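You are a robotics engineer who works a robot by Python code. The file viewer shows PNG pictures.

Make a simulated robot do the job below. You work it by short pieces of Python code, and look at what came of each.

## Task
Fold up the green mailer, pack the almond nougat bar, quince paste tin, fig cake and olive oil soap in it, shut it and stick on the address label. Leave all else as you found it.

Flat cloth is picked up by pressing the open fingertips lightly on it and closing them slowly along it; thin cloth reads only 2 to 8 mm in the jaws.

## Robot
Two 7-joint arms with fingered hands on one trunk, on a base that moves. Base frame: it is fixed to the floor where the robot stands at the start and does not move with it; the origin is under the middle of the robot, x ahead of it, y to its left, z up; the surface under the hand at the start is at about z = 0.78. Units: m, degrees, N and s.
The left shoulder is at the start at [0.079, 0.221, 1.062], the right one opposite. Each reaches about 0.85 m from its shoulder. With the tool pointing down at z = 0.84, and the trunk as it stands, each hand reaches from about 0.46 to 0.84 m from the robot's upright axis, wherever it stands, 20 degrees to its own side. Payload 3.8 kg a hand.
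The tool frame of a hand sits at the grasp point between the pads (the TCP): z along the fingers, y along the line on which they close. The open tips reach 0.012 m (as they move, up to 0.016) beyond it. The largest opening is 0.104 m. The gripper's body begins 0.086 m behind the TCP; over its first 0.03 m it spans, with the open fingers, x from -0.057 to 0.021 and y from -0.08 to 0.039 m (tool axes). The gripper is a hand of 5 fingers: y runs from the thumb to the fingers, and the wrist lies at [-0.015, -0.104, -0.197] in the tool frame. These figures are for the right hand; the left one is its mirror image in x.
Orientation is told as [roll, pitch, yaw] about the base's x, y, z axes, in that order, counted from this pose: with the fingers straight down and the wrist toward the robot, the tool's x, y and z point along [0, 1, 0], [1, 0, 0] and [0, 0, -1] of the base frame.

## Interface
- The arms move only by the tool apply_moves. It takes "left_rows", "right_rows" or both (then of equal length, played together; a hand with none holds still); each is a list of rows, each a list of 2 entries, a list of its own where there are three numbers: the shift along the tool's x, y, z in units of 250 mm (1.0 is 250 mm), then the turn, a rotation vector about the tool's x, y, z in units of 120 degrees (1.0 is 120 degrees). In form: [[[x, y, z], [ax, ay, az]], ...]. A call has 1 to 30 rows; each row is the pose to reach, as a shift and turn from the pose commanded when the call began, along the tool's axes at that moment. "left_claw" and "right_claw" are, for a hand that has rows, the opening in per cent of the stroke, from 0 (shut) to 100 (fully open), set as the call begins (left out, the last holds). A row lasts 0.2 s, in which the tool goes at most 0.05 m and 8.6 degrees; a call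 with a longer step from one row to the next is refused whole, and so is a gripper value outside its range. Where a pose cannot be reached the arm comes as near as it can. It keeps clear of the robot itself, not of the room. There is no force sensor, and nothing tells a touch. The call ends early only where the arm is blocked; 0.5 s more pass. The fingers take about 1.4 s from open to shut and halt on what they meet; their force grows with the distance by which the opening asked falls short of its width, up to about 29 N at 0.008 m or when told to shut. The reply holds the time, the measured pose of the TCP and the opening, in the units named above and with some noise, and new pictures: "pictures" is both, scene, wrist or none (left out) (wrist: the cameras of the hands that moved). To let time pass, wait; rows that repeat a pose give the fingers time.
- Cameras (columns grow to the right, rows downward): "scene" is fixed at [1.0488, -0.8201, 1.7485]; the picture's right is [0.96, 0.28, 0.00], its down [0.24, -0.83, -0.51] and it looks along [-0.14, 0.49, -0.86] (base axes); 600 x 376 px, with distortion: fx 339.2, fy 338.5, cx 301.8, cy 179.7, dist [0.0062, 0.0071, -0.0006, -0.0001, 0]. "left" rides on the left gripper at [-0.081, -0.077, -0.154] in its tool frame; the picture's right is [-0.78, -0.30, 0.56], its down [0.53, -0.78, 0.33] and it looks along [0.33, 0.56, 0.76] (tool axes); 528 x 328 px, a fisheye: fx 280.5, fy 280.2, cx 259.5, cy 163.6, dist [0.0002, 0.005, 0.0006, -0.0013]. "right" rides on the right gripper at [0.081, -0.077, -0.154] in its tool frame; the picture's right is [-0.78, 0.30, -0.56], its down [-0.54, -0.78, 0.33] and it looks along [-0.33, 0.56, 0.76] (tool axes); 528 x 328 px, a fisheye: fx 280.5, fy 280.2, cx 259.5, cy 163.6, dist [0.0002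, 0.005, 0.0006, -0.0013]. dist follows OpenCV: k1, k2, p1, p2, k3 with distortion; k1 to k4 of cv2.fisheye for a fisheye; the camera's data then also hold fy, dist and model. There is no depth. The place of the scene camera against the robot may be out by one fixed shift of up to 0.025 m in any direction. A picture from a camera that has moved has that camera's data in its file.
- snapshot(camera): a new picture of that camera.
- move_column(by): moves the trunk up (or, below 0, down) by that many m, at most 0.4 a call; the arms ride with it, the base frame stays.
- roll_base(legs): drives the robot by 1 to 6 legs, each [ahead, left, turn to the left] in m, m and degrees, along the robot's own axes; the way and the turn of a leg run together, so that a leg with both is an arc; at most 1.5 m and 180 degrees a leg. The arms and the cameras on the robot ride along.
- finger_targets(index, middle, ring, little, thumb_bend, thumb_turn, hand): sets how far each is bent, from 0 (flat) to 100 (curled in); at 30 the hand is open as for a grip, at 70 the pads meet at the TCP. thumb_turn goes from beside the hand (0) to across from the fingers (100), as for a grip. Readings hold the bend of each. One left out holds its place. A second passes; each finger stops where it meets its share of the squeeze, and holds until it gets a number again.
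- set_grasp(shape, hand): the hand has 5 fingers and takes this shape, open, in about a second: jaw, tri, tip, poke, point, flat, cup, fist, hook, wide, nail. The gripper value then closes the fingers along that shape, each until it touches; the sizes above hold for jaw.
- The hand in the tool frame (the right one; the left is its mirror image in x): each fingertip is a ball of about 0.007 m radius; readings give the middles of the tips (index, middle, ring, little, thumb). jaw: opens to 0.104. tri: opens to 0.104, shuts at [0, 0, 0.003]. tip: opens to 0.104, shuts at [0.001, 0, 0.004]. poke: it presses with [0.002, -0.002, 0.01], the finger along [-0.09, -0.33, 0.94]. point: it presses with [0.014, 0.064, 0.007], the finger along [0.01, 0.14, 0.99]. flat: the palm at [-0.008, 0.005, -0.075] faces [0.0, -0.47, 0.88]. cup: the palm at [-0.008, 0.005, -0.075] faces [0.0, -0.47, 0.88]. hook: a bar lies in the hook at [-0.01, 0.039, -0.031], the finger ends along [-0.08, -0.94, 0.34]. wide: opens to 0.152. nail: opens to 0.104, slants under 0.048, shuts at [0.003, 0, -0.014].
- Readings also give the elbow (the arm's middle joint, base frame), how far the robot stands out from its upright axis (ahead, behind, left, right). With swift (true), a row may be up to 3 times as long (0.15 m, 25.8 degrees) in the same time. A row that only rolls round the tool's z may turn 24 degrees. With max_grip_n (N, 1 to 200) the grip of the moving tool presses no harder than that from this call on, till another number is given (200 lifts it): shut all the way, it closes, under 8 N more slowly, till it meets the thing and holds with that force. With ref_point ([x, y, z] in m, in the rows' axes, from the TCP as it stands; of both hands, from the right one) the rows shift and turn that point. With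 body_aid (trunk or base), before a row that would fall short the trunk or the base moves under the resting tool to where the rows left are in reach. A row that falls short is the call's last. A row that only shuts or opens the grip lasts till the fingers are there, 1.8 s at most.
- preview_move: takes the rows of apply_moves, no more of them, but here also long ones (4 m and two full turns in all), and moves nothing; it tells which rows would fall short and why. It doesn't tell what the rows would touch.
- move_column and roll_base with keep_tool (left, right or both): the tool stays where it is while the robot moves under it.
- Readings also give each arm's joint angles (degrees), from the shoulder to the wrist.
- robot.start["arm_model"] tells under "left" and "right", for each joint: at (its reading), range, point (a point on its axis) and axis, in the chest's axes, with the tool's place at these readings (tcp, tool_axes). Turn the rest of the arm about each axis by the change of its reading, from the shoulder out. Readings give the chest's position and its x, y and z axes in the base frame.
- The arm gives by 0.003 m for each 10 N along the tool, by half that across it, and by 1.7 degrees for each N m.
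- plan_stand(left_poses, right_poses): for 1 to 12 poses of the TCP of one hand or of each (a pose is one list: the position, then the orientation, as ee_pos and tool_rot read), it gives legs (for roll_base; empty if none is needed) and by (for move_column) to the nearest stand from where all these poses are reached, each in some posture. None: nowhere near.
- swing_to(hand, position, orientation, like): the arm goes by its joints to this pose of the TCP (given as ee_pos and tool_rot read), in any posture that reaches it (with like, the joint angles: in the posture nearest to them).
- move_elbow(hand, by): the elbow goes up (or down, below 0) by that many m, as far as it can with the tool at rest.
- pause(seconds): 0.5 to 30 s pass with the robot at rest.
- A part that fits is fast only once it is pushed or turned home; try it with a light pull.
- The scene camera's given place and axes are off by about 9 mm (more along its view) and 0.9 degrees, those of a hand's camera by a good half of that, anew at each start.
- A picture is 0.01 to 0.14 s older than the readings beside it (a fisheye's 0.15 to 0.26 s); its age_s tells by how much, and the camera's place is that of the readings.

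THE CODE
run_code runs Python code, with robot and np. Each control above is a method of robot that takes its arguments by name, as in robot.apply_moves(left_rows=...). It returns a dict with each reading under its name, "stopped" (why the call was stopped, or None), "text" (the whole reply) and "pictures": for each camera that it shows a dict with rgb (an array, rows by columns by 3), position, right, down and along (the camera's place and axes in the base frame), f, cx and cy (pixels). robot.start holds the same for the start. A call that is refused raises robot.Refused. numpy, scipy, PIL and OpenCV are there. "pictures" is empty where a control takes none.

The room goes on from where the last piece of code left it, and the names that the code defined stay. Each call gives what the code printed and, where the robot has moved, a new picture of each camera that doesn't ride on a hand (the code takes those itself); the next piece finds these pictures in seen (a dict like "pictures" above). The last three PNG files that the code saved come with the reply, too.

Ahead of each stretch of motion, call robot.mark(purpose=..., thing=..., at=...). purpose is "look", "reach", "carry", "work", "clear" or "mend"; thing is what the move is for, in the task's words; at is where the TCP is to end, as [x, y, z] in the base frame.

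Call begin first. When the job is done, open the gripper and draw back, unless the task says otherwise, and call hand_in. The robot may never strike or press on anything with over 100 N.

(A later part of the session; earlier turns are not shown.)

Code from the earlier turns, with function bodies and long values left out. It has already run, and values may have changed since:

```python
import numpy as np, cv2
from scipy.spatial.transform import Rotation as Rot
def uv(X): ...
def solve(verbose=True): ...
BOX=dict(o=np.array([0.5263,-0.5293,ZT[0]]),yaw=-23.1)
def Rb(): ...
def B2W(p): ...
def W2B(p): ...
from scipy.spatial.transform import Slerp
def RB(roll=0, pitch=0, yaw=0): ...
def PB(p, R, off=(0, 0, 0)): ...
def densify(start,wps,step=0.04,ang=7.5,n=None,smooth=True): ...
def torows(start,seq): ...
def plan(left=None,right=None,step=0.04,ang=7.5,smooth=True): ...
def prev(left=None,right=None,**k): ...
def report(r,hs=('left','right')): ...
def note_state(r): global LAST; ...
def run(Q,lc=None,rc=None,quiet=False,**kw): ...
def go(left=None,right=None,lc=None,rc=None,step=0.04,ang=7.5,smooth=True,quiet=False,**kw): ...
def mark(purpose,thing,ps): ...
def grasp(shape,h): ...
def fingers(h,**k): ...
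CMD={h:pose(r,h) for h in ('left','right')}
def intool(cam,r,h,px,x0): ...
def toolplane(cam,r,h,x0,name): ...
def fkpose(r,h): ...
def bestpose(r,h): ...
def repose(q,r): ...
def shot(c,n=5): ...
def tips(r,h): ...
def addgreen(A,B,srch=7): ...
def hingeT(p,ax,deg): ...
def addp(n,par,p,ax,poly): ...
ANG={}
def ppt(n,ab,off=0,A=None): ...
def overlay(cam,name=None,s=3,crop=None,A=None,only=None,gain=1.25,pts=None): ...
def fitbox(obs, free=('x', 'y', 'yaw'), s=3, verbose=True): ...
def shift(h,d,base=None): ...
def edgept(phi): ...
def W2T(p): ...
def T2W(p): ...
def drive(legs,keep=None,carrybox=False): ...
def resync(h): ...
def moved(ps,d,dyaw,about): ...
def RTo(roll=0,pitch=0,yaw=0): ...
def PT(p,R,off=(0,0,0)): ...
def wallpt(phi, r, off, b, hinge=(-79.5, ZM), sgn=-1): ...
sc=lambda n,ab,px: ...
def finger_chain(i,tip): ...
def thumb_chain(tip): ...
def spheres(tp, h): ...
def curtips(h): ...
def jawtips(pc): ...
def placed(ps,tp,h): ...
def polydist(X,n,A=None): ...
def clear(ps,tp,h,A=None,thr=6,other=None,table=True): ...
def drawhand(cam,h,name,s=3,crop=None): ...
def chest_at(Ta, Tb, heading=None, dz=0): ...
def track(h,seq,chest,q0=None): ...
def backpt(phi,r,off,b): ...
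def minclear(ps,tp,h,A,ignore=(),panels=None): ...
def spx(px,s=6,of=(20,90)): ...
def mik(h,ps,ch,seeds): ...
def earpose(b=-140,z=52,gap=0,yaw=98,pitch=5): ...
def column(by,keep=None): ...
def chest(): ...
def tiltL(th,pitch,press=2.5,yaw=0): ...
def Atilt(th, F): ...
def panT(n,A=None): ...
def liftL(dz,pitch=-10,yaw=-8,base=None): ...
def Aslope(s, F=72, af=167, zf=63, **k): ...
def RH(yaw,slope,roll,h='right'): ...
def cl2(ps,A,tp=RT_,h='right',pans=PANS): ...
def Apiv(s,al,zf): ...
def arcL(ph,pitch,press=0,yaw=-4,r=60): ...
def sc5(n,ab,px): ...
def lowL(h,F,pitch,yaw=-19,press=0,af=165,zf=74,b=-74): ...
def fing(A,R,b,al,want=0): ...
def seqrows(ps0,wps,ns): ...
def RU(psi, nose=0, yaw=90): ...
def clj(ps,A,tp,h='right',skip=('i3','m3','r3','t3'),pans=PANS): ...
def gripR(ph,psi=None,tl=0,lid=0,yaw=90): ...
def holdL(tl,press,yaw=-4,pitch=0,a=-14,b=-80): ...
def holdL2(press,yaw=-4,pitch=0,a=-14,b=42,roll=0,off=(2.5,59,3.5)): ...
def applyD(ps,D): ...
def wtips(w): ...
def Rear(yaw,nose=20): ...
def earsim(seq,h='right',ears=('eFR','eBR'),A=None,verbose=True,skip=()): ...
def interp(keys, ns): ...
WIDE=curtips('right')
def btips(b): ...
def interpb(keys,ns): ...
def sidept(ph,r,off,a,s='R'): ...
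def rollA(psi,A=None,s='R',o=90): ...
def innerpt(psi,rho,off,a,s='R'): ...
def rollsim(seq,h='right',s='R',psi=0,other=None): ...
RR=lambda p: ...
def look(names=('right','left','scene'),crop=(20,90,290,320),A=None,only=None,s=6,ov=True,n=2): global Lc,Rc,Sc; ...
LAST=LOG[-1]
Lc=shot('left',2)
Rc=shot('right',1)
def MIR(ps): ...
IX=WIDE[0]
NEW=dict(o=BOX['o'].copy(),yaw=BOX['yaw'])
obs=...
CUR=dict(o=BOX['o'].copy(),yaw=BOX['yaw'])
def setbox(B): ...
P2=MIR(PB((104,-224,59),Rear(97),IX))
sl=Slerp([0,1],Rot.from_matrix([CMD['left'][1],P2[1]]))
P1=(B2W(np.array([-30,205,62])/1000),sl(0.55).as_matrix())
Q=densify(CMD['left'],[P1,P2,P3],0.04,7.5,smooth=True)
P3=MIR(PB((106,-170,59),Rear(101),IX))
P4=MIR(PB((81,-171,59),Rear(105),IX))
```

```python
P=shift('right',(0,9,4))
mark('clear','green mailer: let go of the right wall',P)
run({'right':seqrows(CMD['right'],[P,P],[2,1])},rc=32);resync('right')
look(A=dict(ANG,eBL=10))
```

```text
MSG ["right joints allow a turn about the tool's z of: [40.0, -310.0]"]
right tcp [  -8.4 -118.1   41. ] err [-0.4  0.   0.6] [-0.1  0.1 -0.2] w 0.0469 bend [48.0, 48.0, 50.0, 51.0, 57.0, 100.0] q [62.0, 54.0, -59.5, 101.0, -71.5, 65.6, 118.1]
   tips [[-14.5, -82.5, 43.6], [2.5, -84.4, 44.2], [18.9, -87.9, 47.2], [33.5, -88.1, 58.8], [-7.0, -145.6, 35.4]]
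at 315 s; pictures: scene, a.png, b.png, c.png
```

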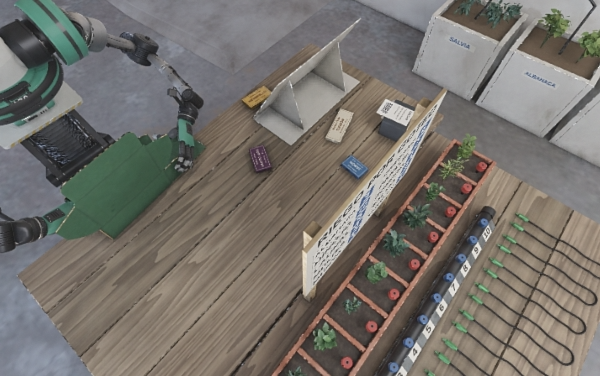

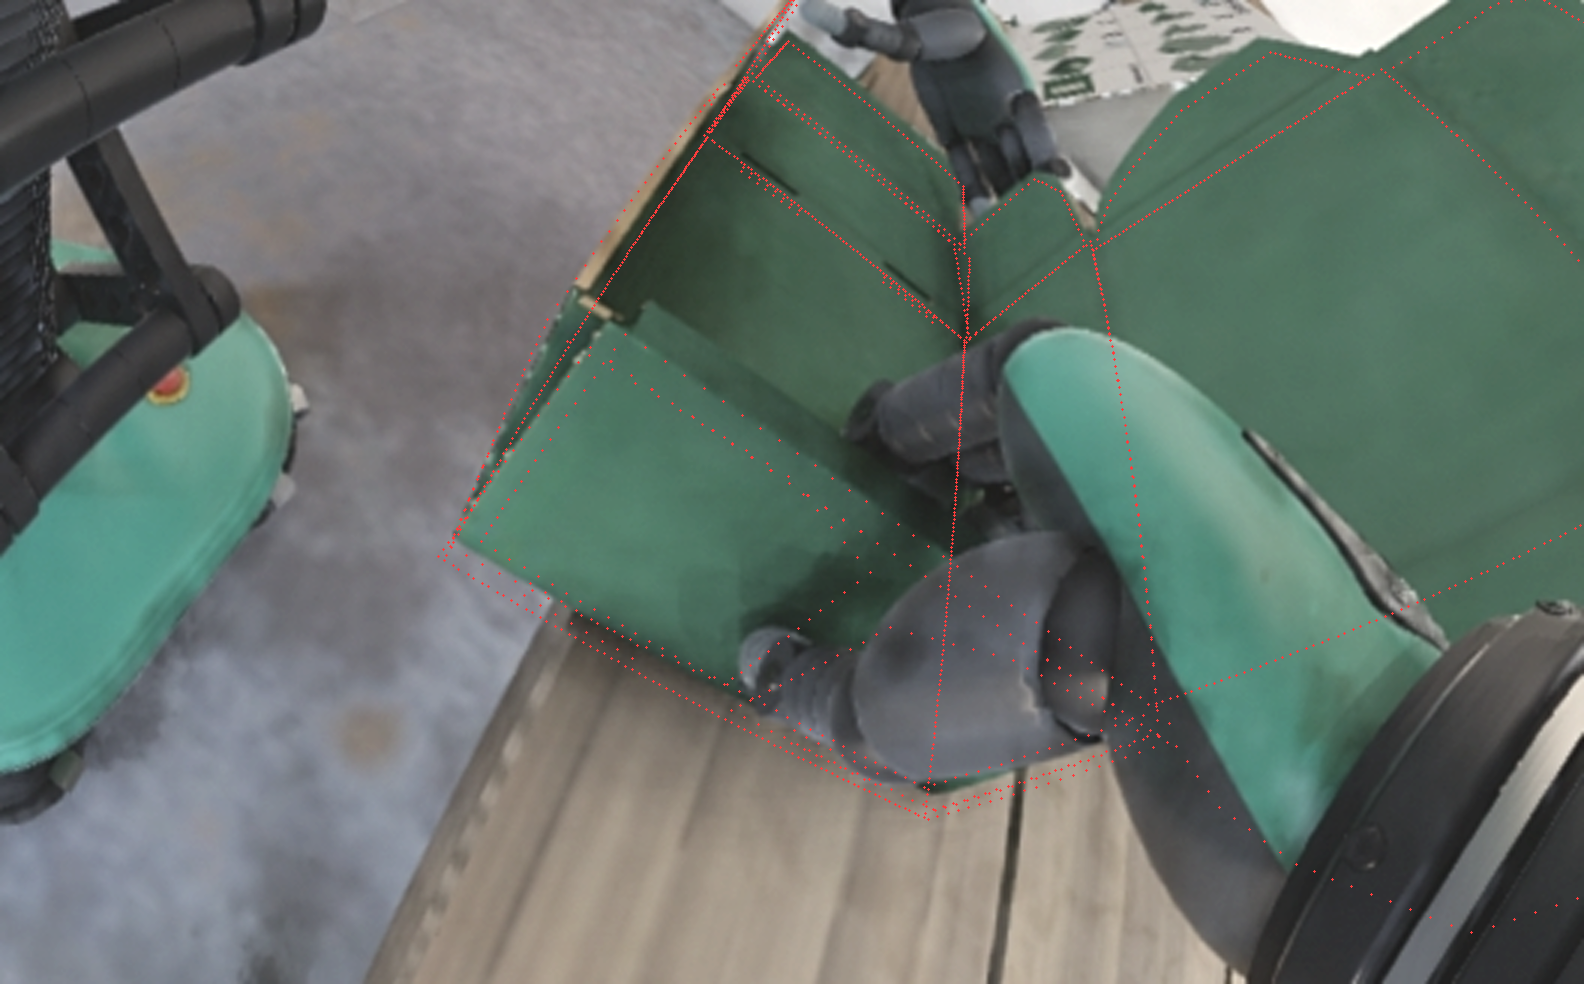

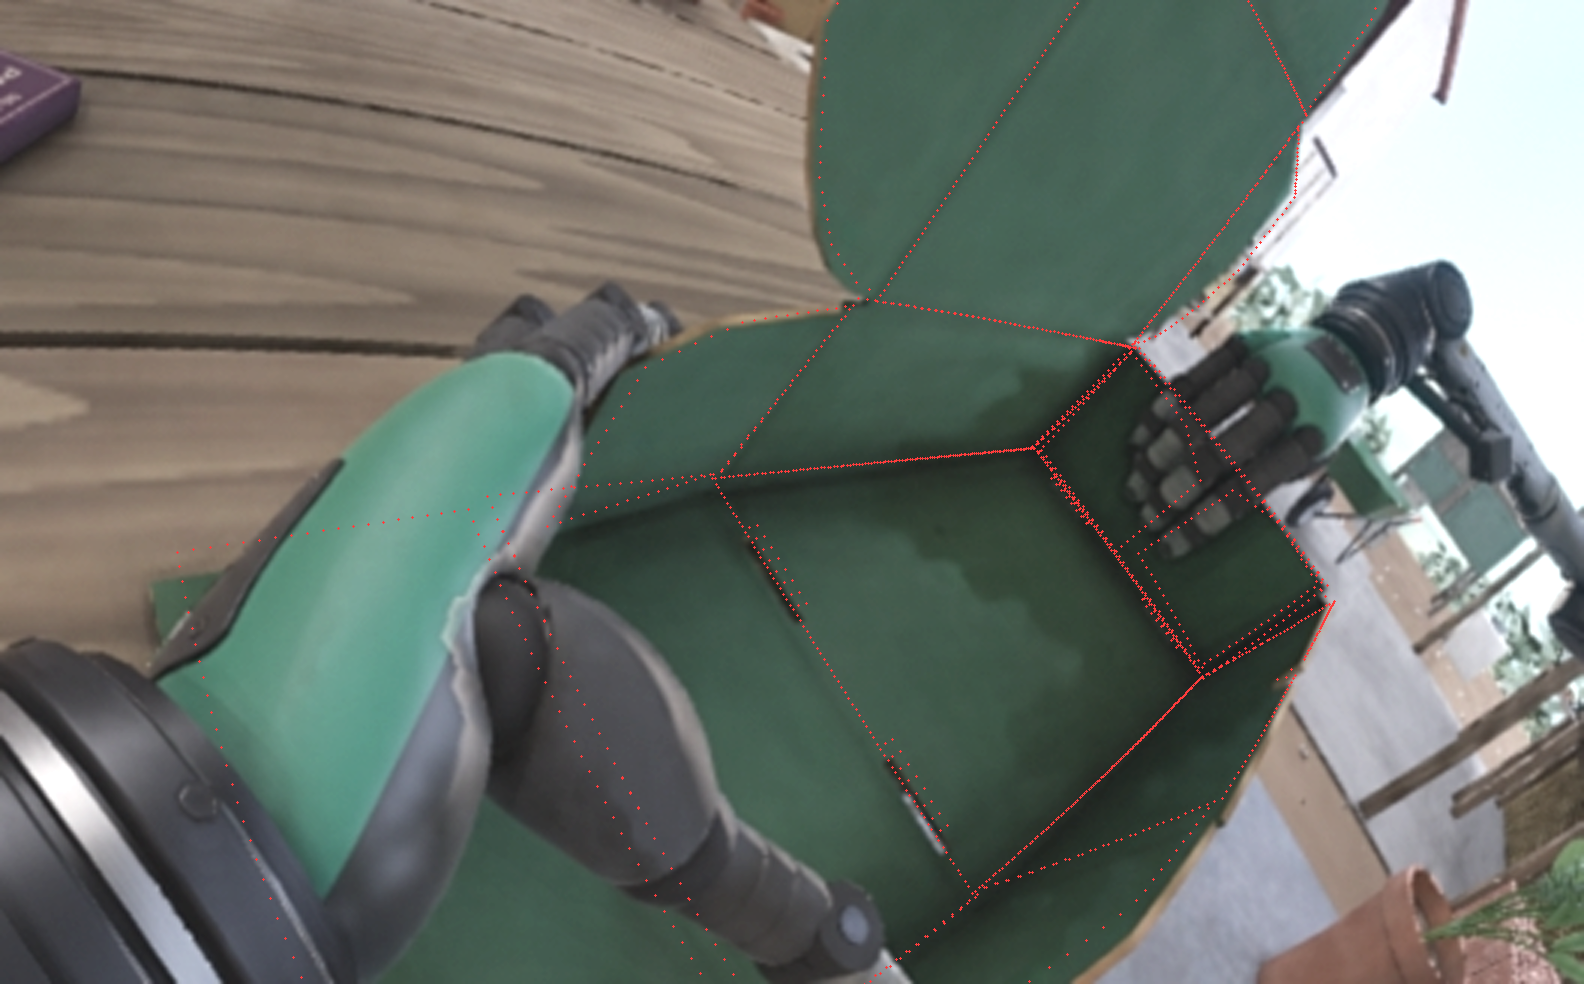

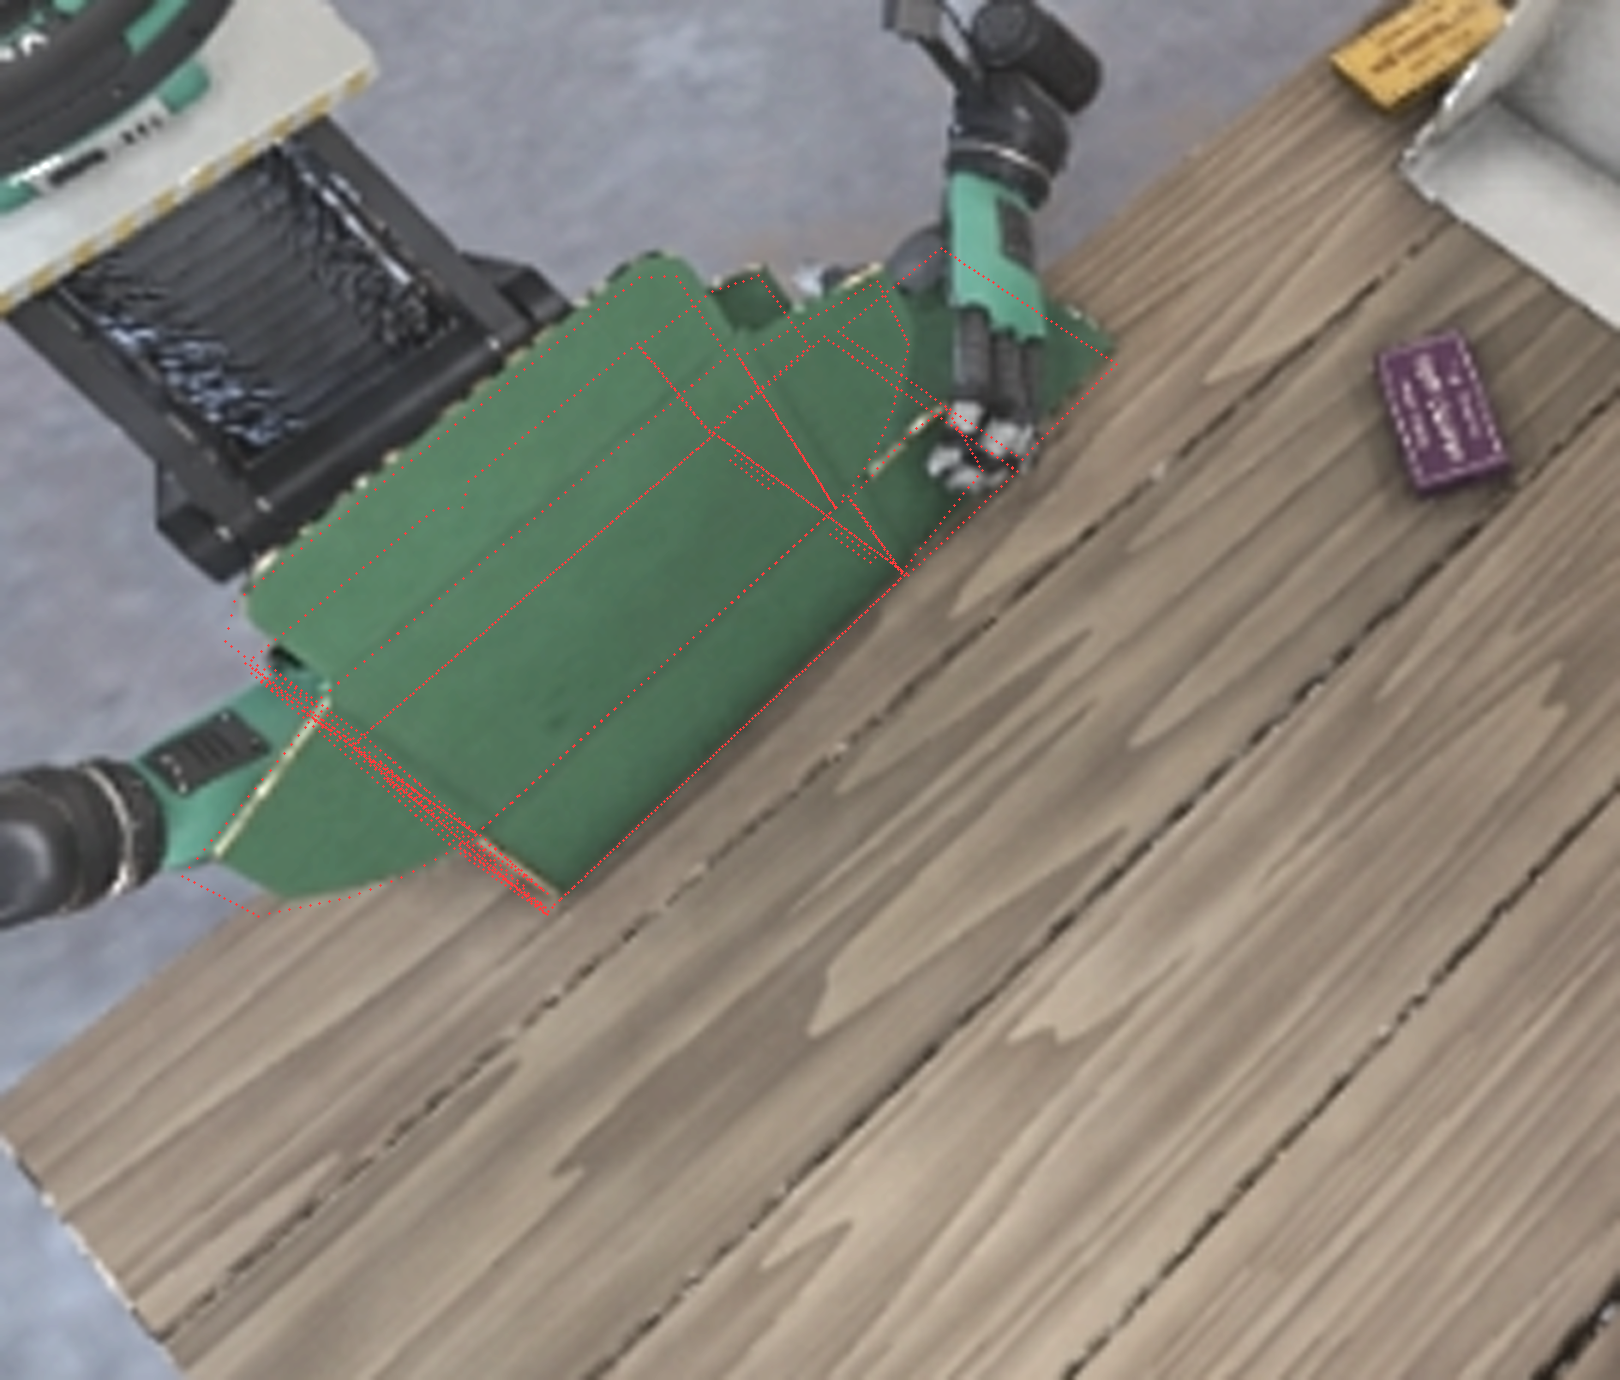

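```python
obs=[(Lc,'base',(58,117.5),(748,541)),(Lc,'base',(26,117.5),(801,619)),(Lc,'base',(-26,117.5),(889,760)),(Lc,'base',(-58,117.5),(943,852)),(Lc,'lid',(165,112),(868,301)),(Lc,'iL',(74,295),(153,583)),
(Rc,'oR',(-81,-122.5),(453,540)),(Rc,'base',(-58,117.5),(743,153)),(Rc,'base',(-26,117.5),(797,193)),(Rc,'base',(26,117.5),(886,263)),(Rc,'base',(58,117.5),(930,298)),(Rc,'F',(-163,-120.5),(577,288)),(Rc,'oR',(-81,-207),(600,322)),sc('iL',(74,295),(1118,345)),sc('dR',(286,-187),(213,857)),sc('dL',(286,187),(880,265)),sc('oR',(81,-122.5),(563,900))]
fitbox(obs,free=('x','y','yaw','F','B','lid','oR'))
print(W2T(BOX['o']));report(LAST)
Lc=shot('left',5)
overlay(Lc,'a.png',10,(320,95,470,250),only=[],gain=2.8);overlay(Lc,'b.png',10,(320,95,470,250),only=['iR','base','oR'],gain=2.8);
```

```text
{'x': 348.5, 'y': -489.3, 'yaw': -17.8, 'F': 85.4, 'B': 90.0, 'lid': -5.2, 'oR': 90.4} res px [-1.9, -0.2, -2.5, 0.7, -1.9, 0.3, -0.8, -1.1, 0.3, -0.3, -1.9, 0.6, -2.1, -1.0, -1.9, 1.5, -1.5, 1.9, -2.8, 0.7, -1.2, 2.2, -0.7, 5.7, 0.3, 0.1, -0.3, 0.5, -1.5, 0.6, 0.6, -0.1, -0.4, 0.1]
[-179.22400797  -32.95335217    0.        ]
left tcp [  3.4 173.7  46. ] err [-1.2 -0.2 -0.7] [-0.1  0.  -0.1] w 0.1517 bend [15.0, 16.0, 13.0, 0.0, 0.0, 100.0] q [-0.2, 44.3, 1.5, 105.0, 113.0, -54.4, 0.5]
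   tips [[85.5, 161.1, 57.0], [88.0, 165.3, 41.5], [90.4, 175.5, 26.0], [93.6, 201.6, 16.8], [-72.6, 210.6, 51.9]]
right tcp [  -7.9 -125.2   41. ] err [ 0.1  1.2 -0.6] [-0.  0.  0.] w 0.0469 bend [48.0, 48.0, 50.0, 51.0, 57.0, 100.0] q [62.0, 54.0, -59.5, 101.0, -71.5, 65.6, 118.1]
   tips [[-13.4, -89.6, 43.6], [3.5, -91.8, 44.2], [19.9, -95.5, 47.2], [34.5, -96.0, 58.8], [-7.0, -152.8, 35.4]]
at 315 s; pictures: a.png, b.png
```

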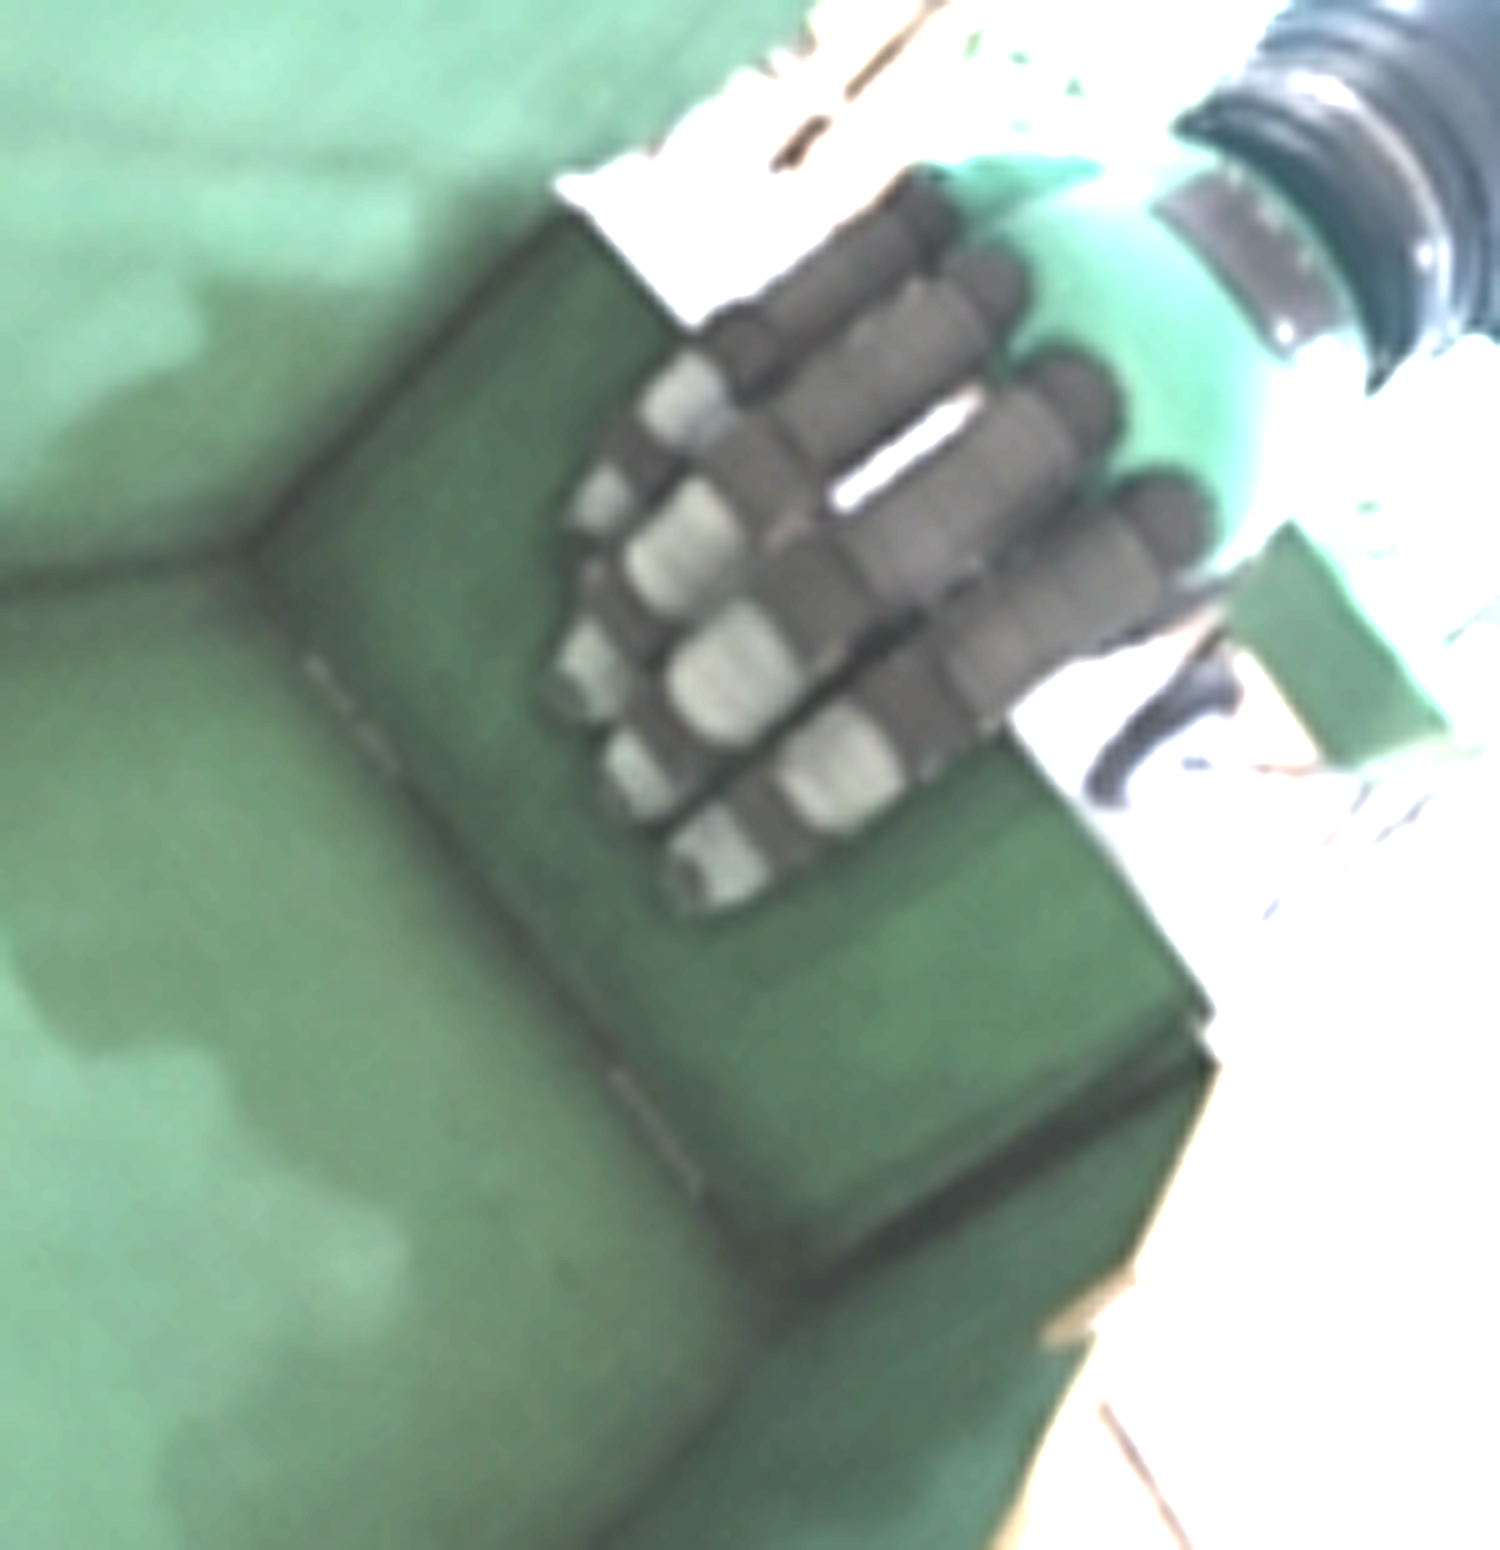

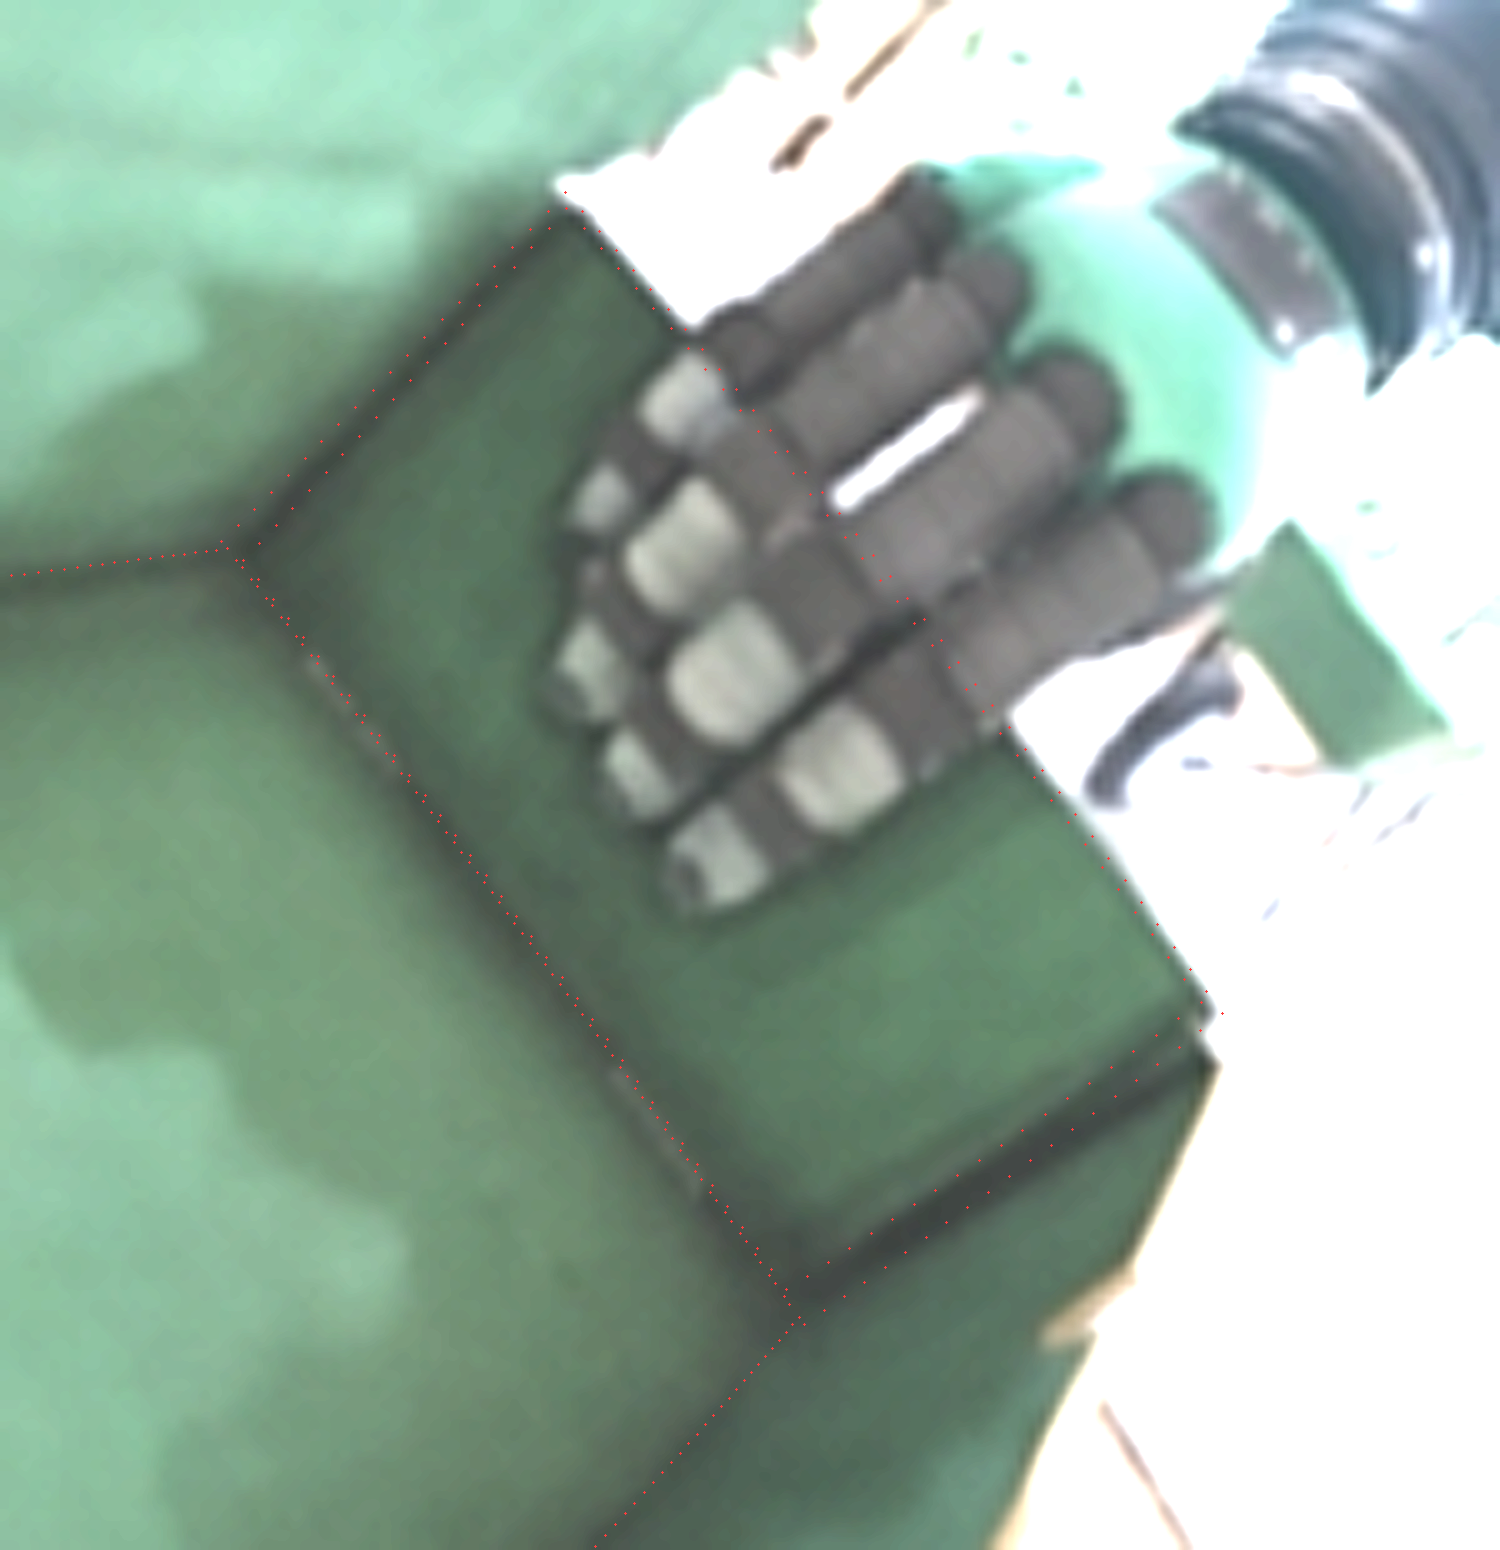

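```python
ANG.update(oR=90,eBL=2)
def holdR(press,a=0,b=-45,yaw=90):return PB((a,b,11.5-press),RB(0,0,yaw),(0,0,3.5))
H1=PB((-6,-122,104),RR(-7),(0,0,3.5));H2=PB((-2,-85,110),RR(-4),(0,0,3.5));H3=PB((0,-48,95),RR(-1),(0,0,3.5));H4=holdR(-7)
Q=densify(CMD['right'],[H1,H2,H3,H4],0.035,7.5,smooth=True)
T49=wtips(49)
for p in Q:print((W2B(p[0])*1000).round().tolist(),clear(p,T49,'right',thr=12))
prev(right=[H1,H2,H3,H4]);
```

```text
[-7.0, -126.0, 83.0] {}
[-6.0, -123.0, 107.0] {}
[-3.0, -96.0, 113.0] {}
[-1.0, -60.0, 108.0] {'t3-sR': 9, 't3-iR': 9}
[-0.0, -47.0, 90.0] {'t3-sR': 9, 't3-iR': 9}
[-0.0, -45.0, 62.0] {'t2-oR': 12, 't2-sR': 5, 't3-sR': 6, 't2-iR': 4, 't3-iR': 5}
[-0.0, -45.0, 22.0] {'i3-base': 9, 'm3-base': 8, 't3-base': 9, 'r3-base': 12, 't2-eFR': 11, 't3-eFR': 12, 't2-eBR': 11, 't3-eBR': 11, 't0-sR': 7, 't2-iR': 5, 't0-iR': 7, 't3-iR': 5, 'i3-table': 12, 'm3-table': 11, 't3-table': 12}
6 rows: every row is in reach
right fingertips at the last pose, as now bent (base frame): [[0.34, -0.495, 0.797], [0.356, -0.5, 0.797], [0.371, -0.508, 0.801], [0.385, -0.512, 0.813], [0.328, -0.557, 0.798]]
at 315 s; pictures: scene
```

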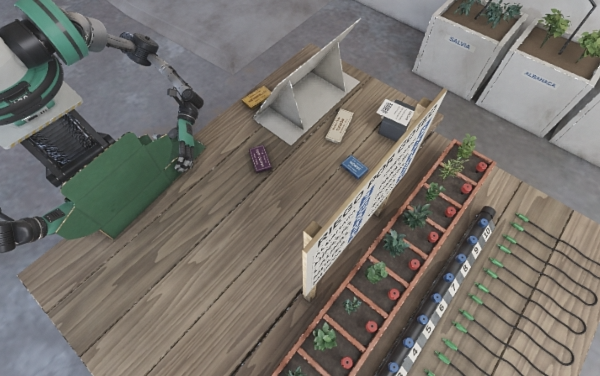

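```python
H2=PB((-2,-85,113),RR(-4),(0,0,3.5));H3=PB((0,-44,98),RR(-1),(0,0,3.5));H4=holdR(-7,b=-42);H5=holdR(6,b=-42)
mark('work','green mailer: hold its floor down',H5)
go(right=[H1,H2,H3,H4],step=0.03,rc=45,quiet=True);resync('right')
run({'right':seqrows(CMD['right'],[H5],[2])})
look(A=ANG)
```

```text
MSG ["right joints allow a turn about the tool's z of: [30.0, -320.0]"]
MSG ["right joints allow a turn about the tool's z of: [30.0, -320.0]"]
right tcp [ -0.5 -39.4  16.5] err [-0.5  2.6  7.5] [ 0.4 -0.5  0.1] w 0.0695 bend [44.0, 45.0, 43.0, 45.0, 43.0, 99.0] q [68.5, 38.8, -69.0, 98.8, -88.9, 65.1, 134.0]
   tips [[-7.1, 0.8, 12.5], [9.7, 0.2, 13.3], [26.4, 1.9, 18.1], [40.7, 1.7, 29.8], [-0.9, -82.2, 12.8]]
at 318 s; pictures: scene, a.png, b.png, c.png
```

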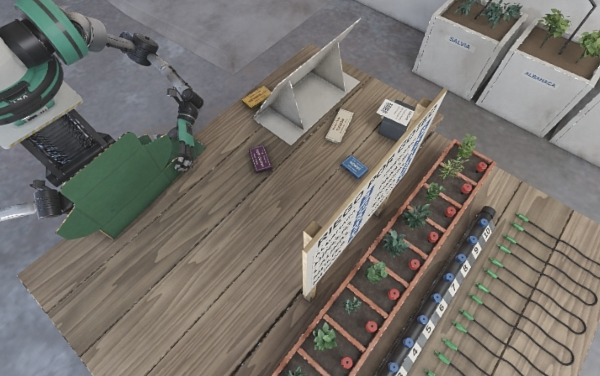

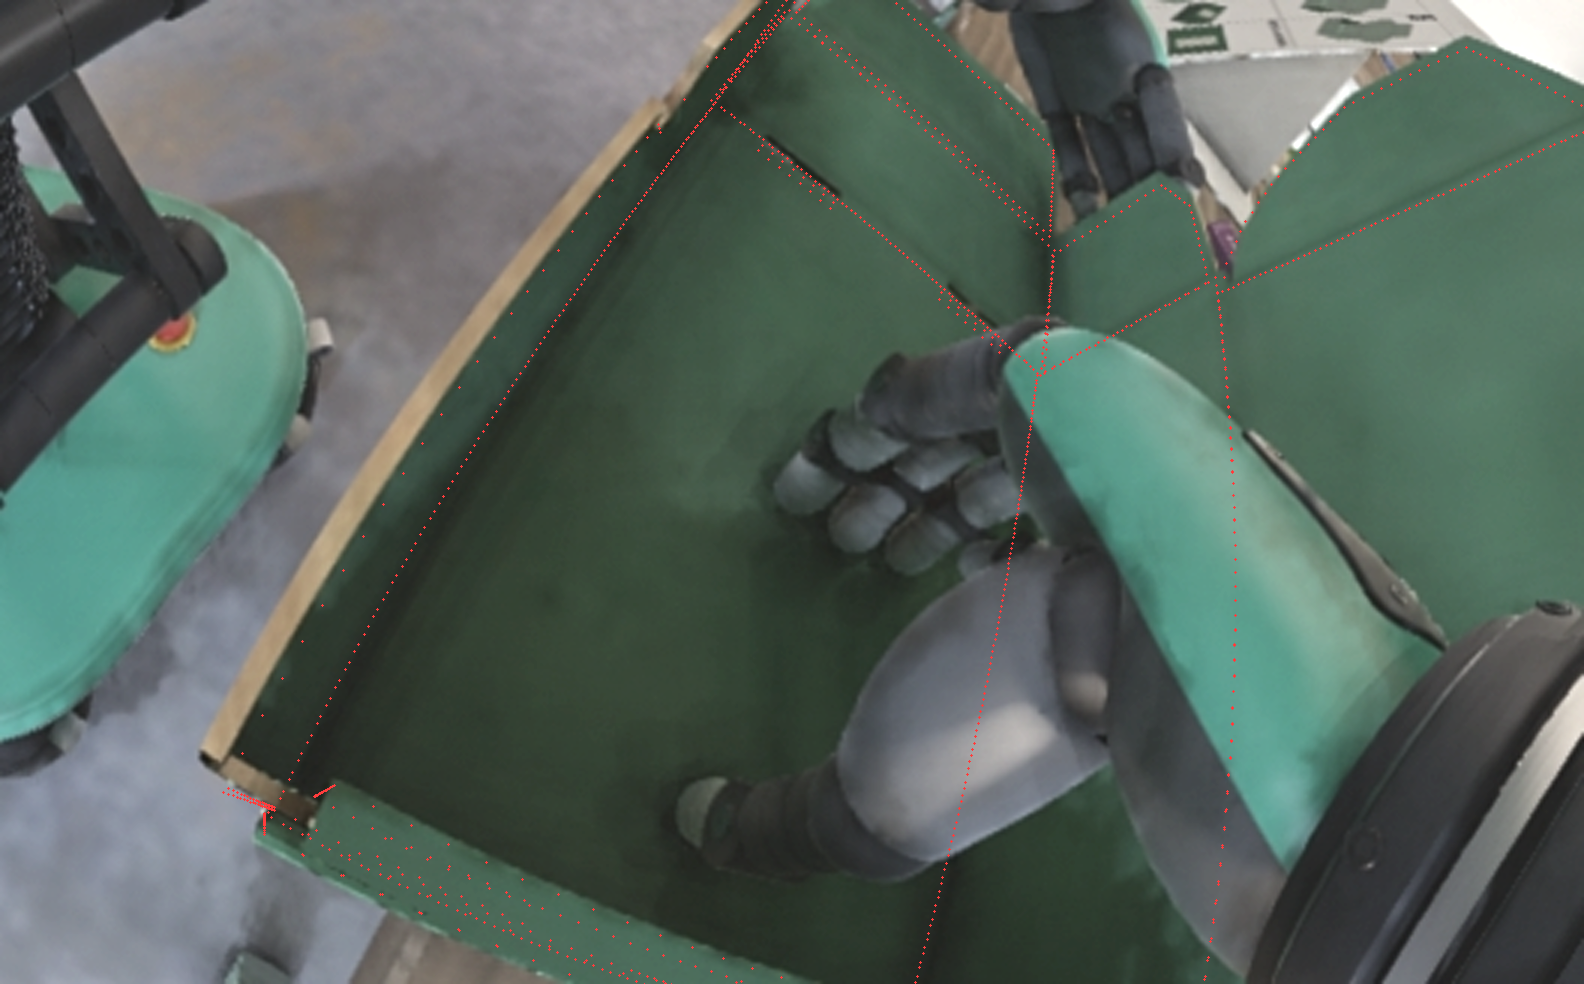

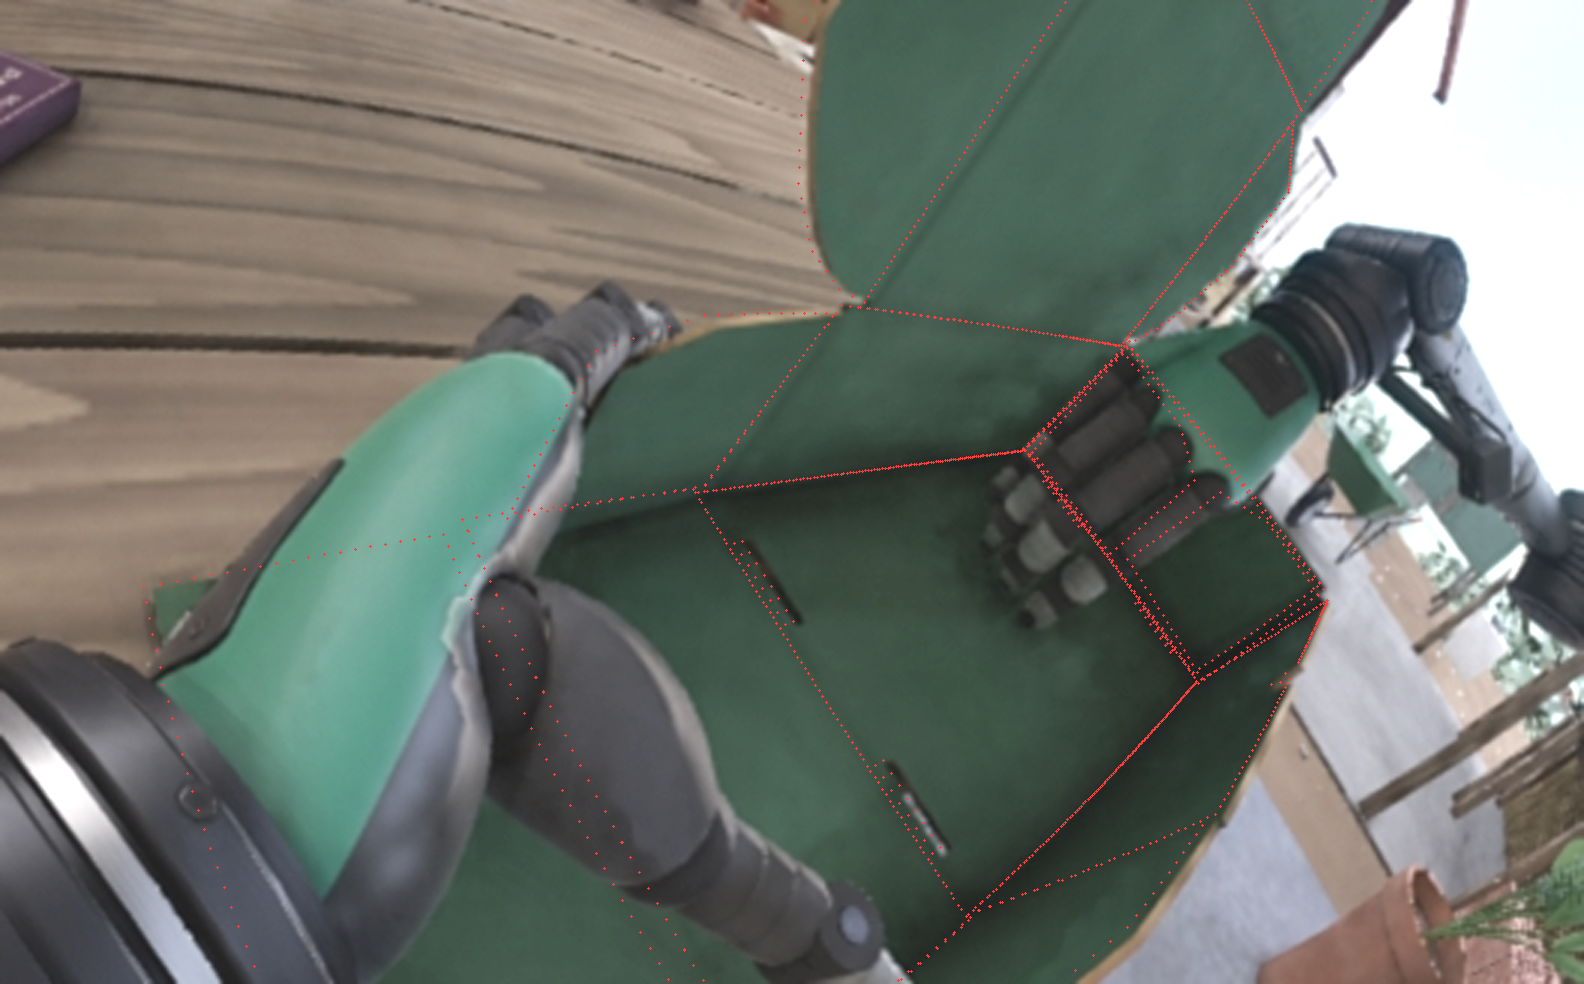

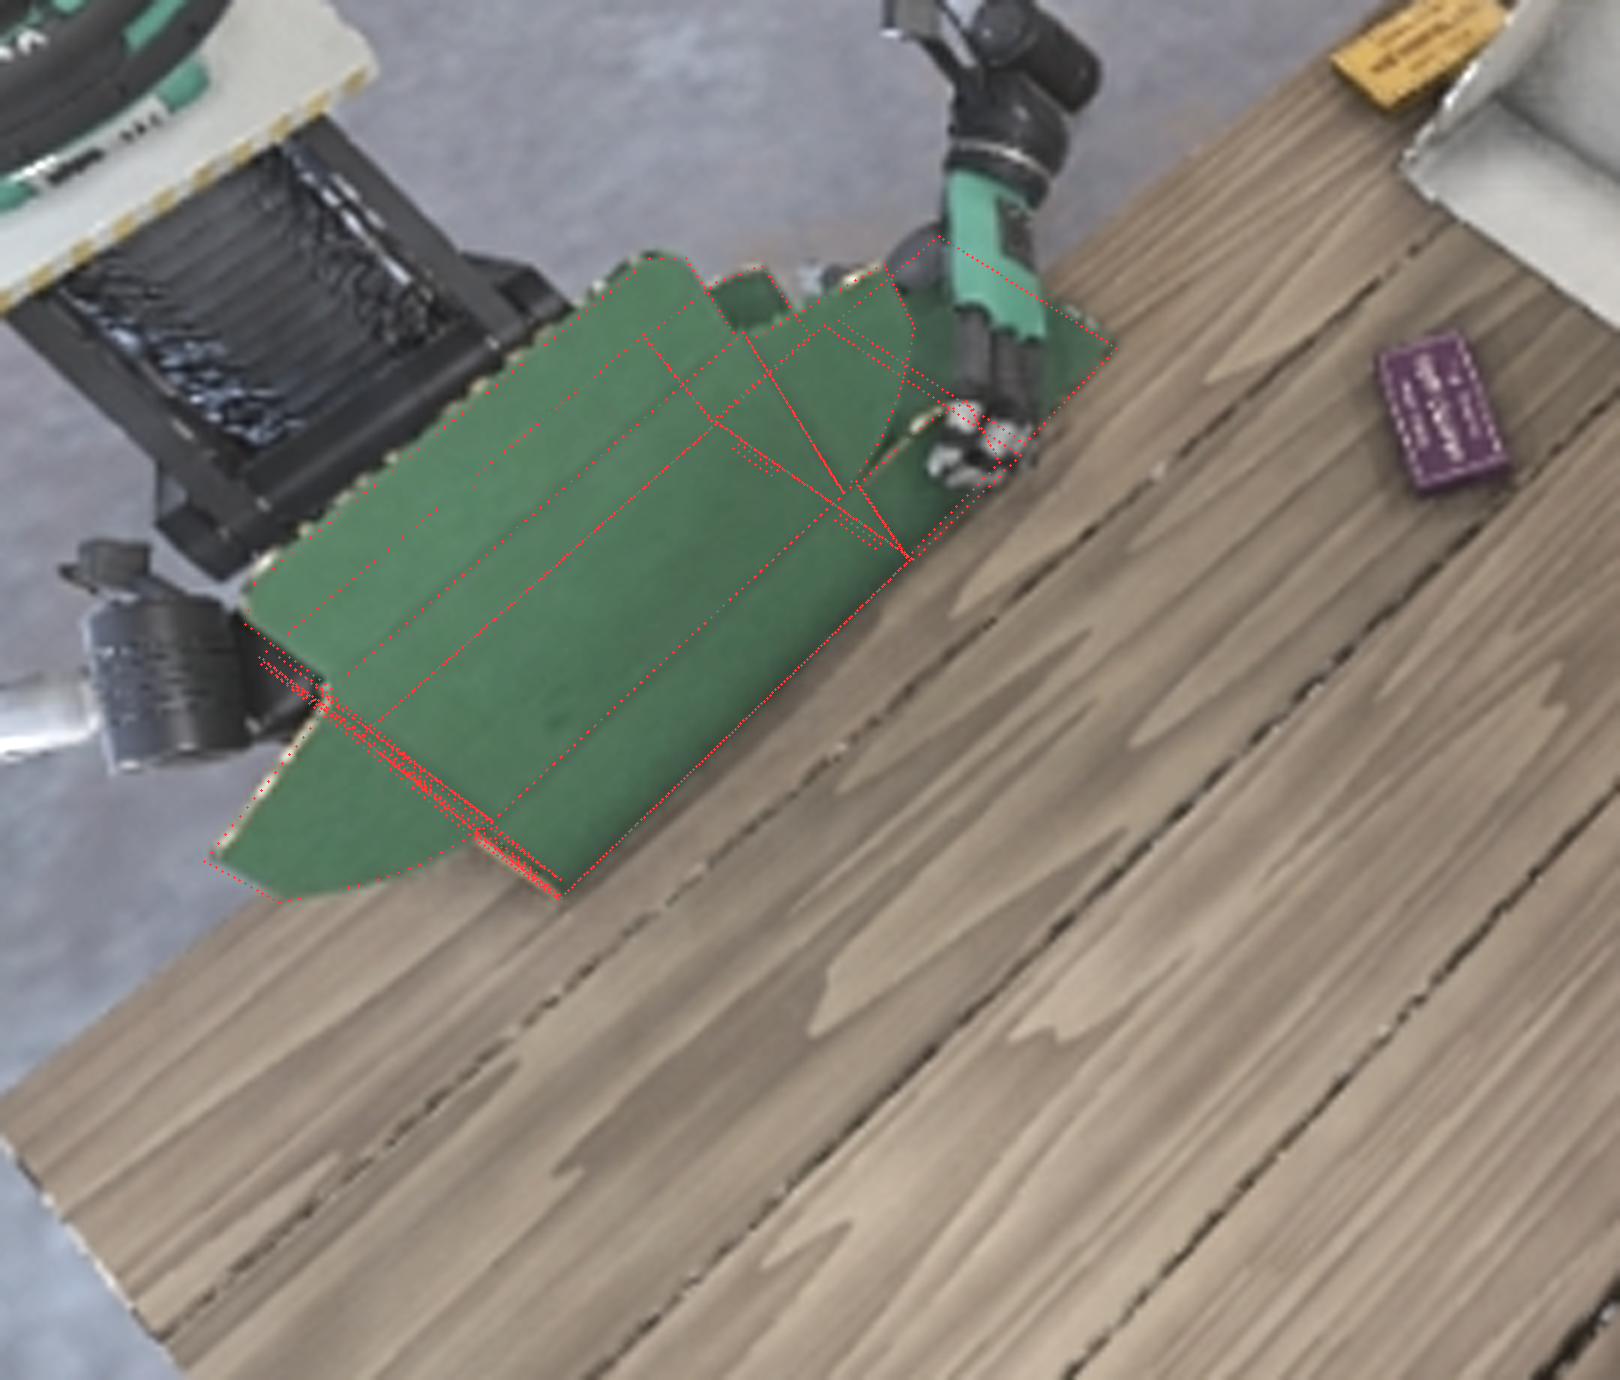

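```python
BOX['o'][2]=0.7803
obs=[(Lc,'base',(58,117.5),(748,543)),(Lc,'base',(26,117.5),(802,622)),(Lc,'base',(-26,117.5),(891,762)),(Lc,'base',(-58,117.5),(944,854)),(Lc,'lid',(165,112),(868,303)),(Lc,'iL',(74,295),(153,585)),
(Rc,'base',(-58,117.5),(768,139)),(Rc,'base',(-26,117.5),(838,193)),(Rc,'base',(26,117.5),(950,286)),(Rc,'F',(-163,-120.5),(207,758)),(Rc,'F',(-163,-11),(657,103)),(Rc,'eBL',(145,196),(1162,174)),(Rc,'dL',(286,187),(1466,37)),sc('iL',(74,295),(1118,345)),sc('dR',(286,-187),(213,857)),sc('dL',(286,187),(880,265)),sc('oR',(81,-122.5),(563,900))]
fitbox(obs,free=('x','y','yaw','F','B','lid','eBL'))
WL=curtips('left');IX=WL[0];TH=WL[4]
E1_=MIR(PB((56,-166,58),Rear(105),IX));E2_=MIR(PB((-105,-186,55),Rear(97),TH));E3_=MIR(PB((-1,-160,50),Rear(90)))
S=[(p,WL) for p in seqrows(CMD['left'],[E1_,E2_,E3_],[3,2,3])]
A=earsim(S,'left',('eFL','eBL'),A=dict(ANG,eFL=0))
prev(left=[E1_,E2_,E3_,MIR(PB((-1,-92,51),Rear(88)))]);
```

```text
{'x': 346.9, 'y': -487.7, 'yaw': -18.0, 'F': 85.3, 'B': 90.3, 'lid': -5.2, 'eBL': 3.4} res px [-2.3, -0.1, -3.2, 0.7, -2.8, 1.1, -1.3, -0.1, 0.6, -0.4, -4.2, 0.1, -2.5, 0.2, -1.8, 1.5, -3.0, 1.0, -0.2, 0.2, -0.3, 0.6, -0.9, 0.8, 0.1, 0.8, -0.4, -0.0, -2.8, -0.7, -0.0, -1.0, -1.0, -0.7]
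[-5.0, 174.0, 46.0] [0, '', np.float64(15.44170964743754), 'i2 r76 side-1'] {'l3-oL': 6}
[-16.0, 175.0, 47.0] [0, '', np.float64(27.44170964743754), 'i3 r45 side-1'] {'l3-oL': 7, 'l3-sL': 7}
[-26.0, 176.0, 48.0] [0, '', np.float64(37.44170964743754), 'i3 r50 side-1'] {}
[-25.0, 168.0, 49.0] [0, '', np.float64(37.44170964743754), ''] {}
[-24.0, 161.0, 50.0] [0, '', np.float64(37.44170964743754), ''] {}
[-16.0, 161.0, 50.0] [0, '', np.float64(37.44170964743754), ''] {}
[-9.0, 160.0, 50.0] [2, 't3 r57 side-1', np.float64(37.44170964743754), ''] {}
[-1.0, 160.0, 50.0] [10, 't3 r53 side-1', np.float64(37.44170964743754), ''] {}
6 rows: every row is in reach
left fingertips at the last pose, as now bent (base frame): [[0.457, -0.411, 0.842], [0.459, -0.408, 0.825], [0.462, -0.399, 0.811], [0.464, -0.372, 0.801], [0.298, -0.363, 0.837]]
at 318 s; pictures: scene
```

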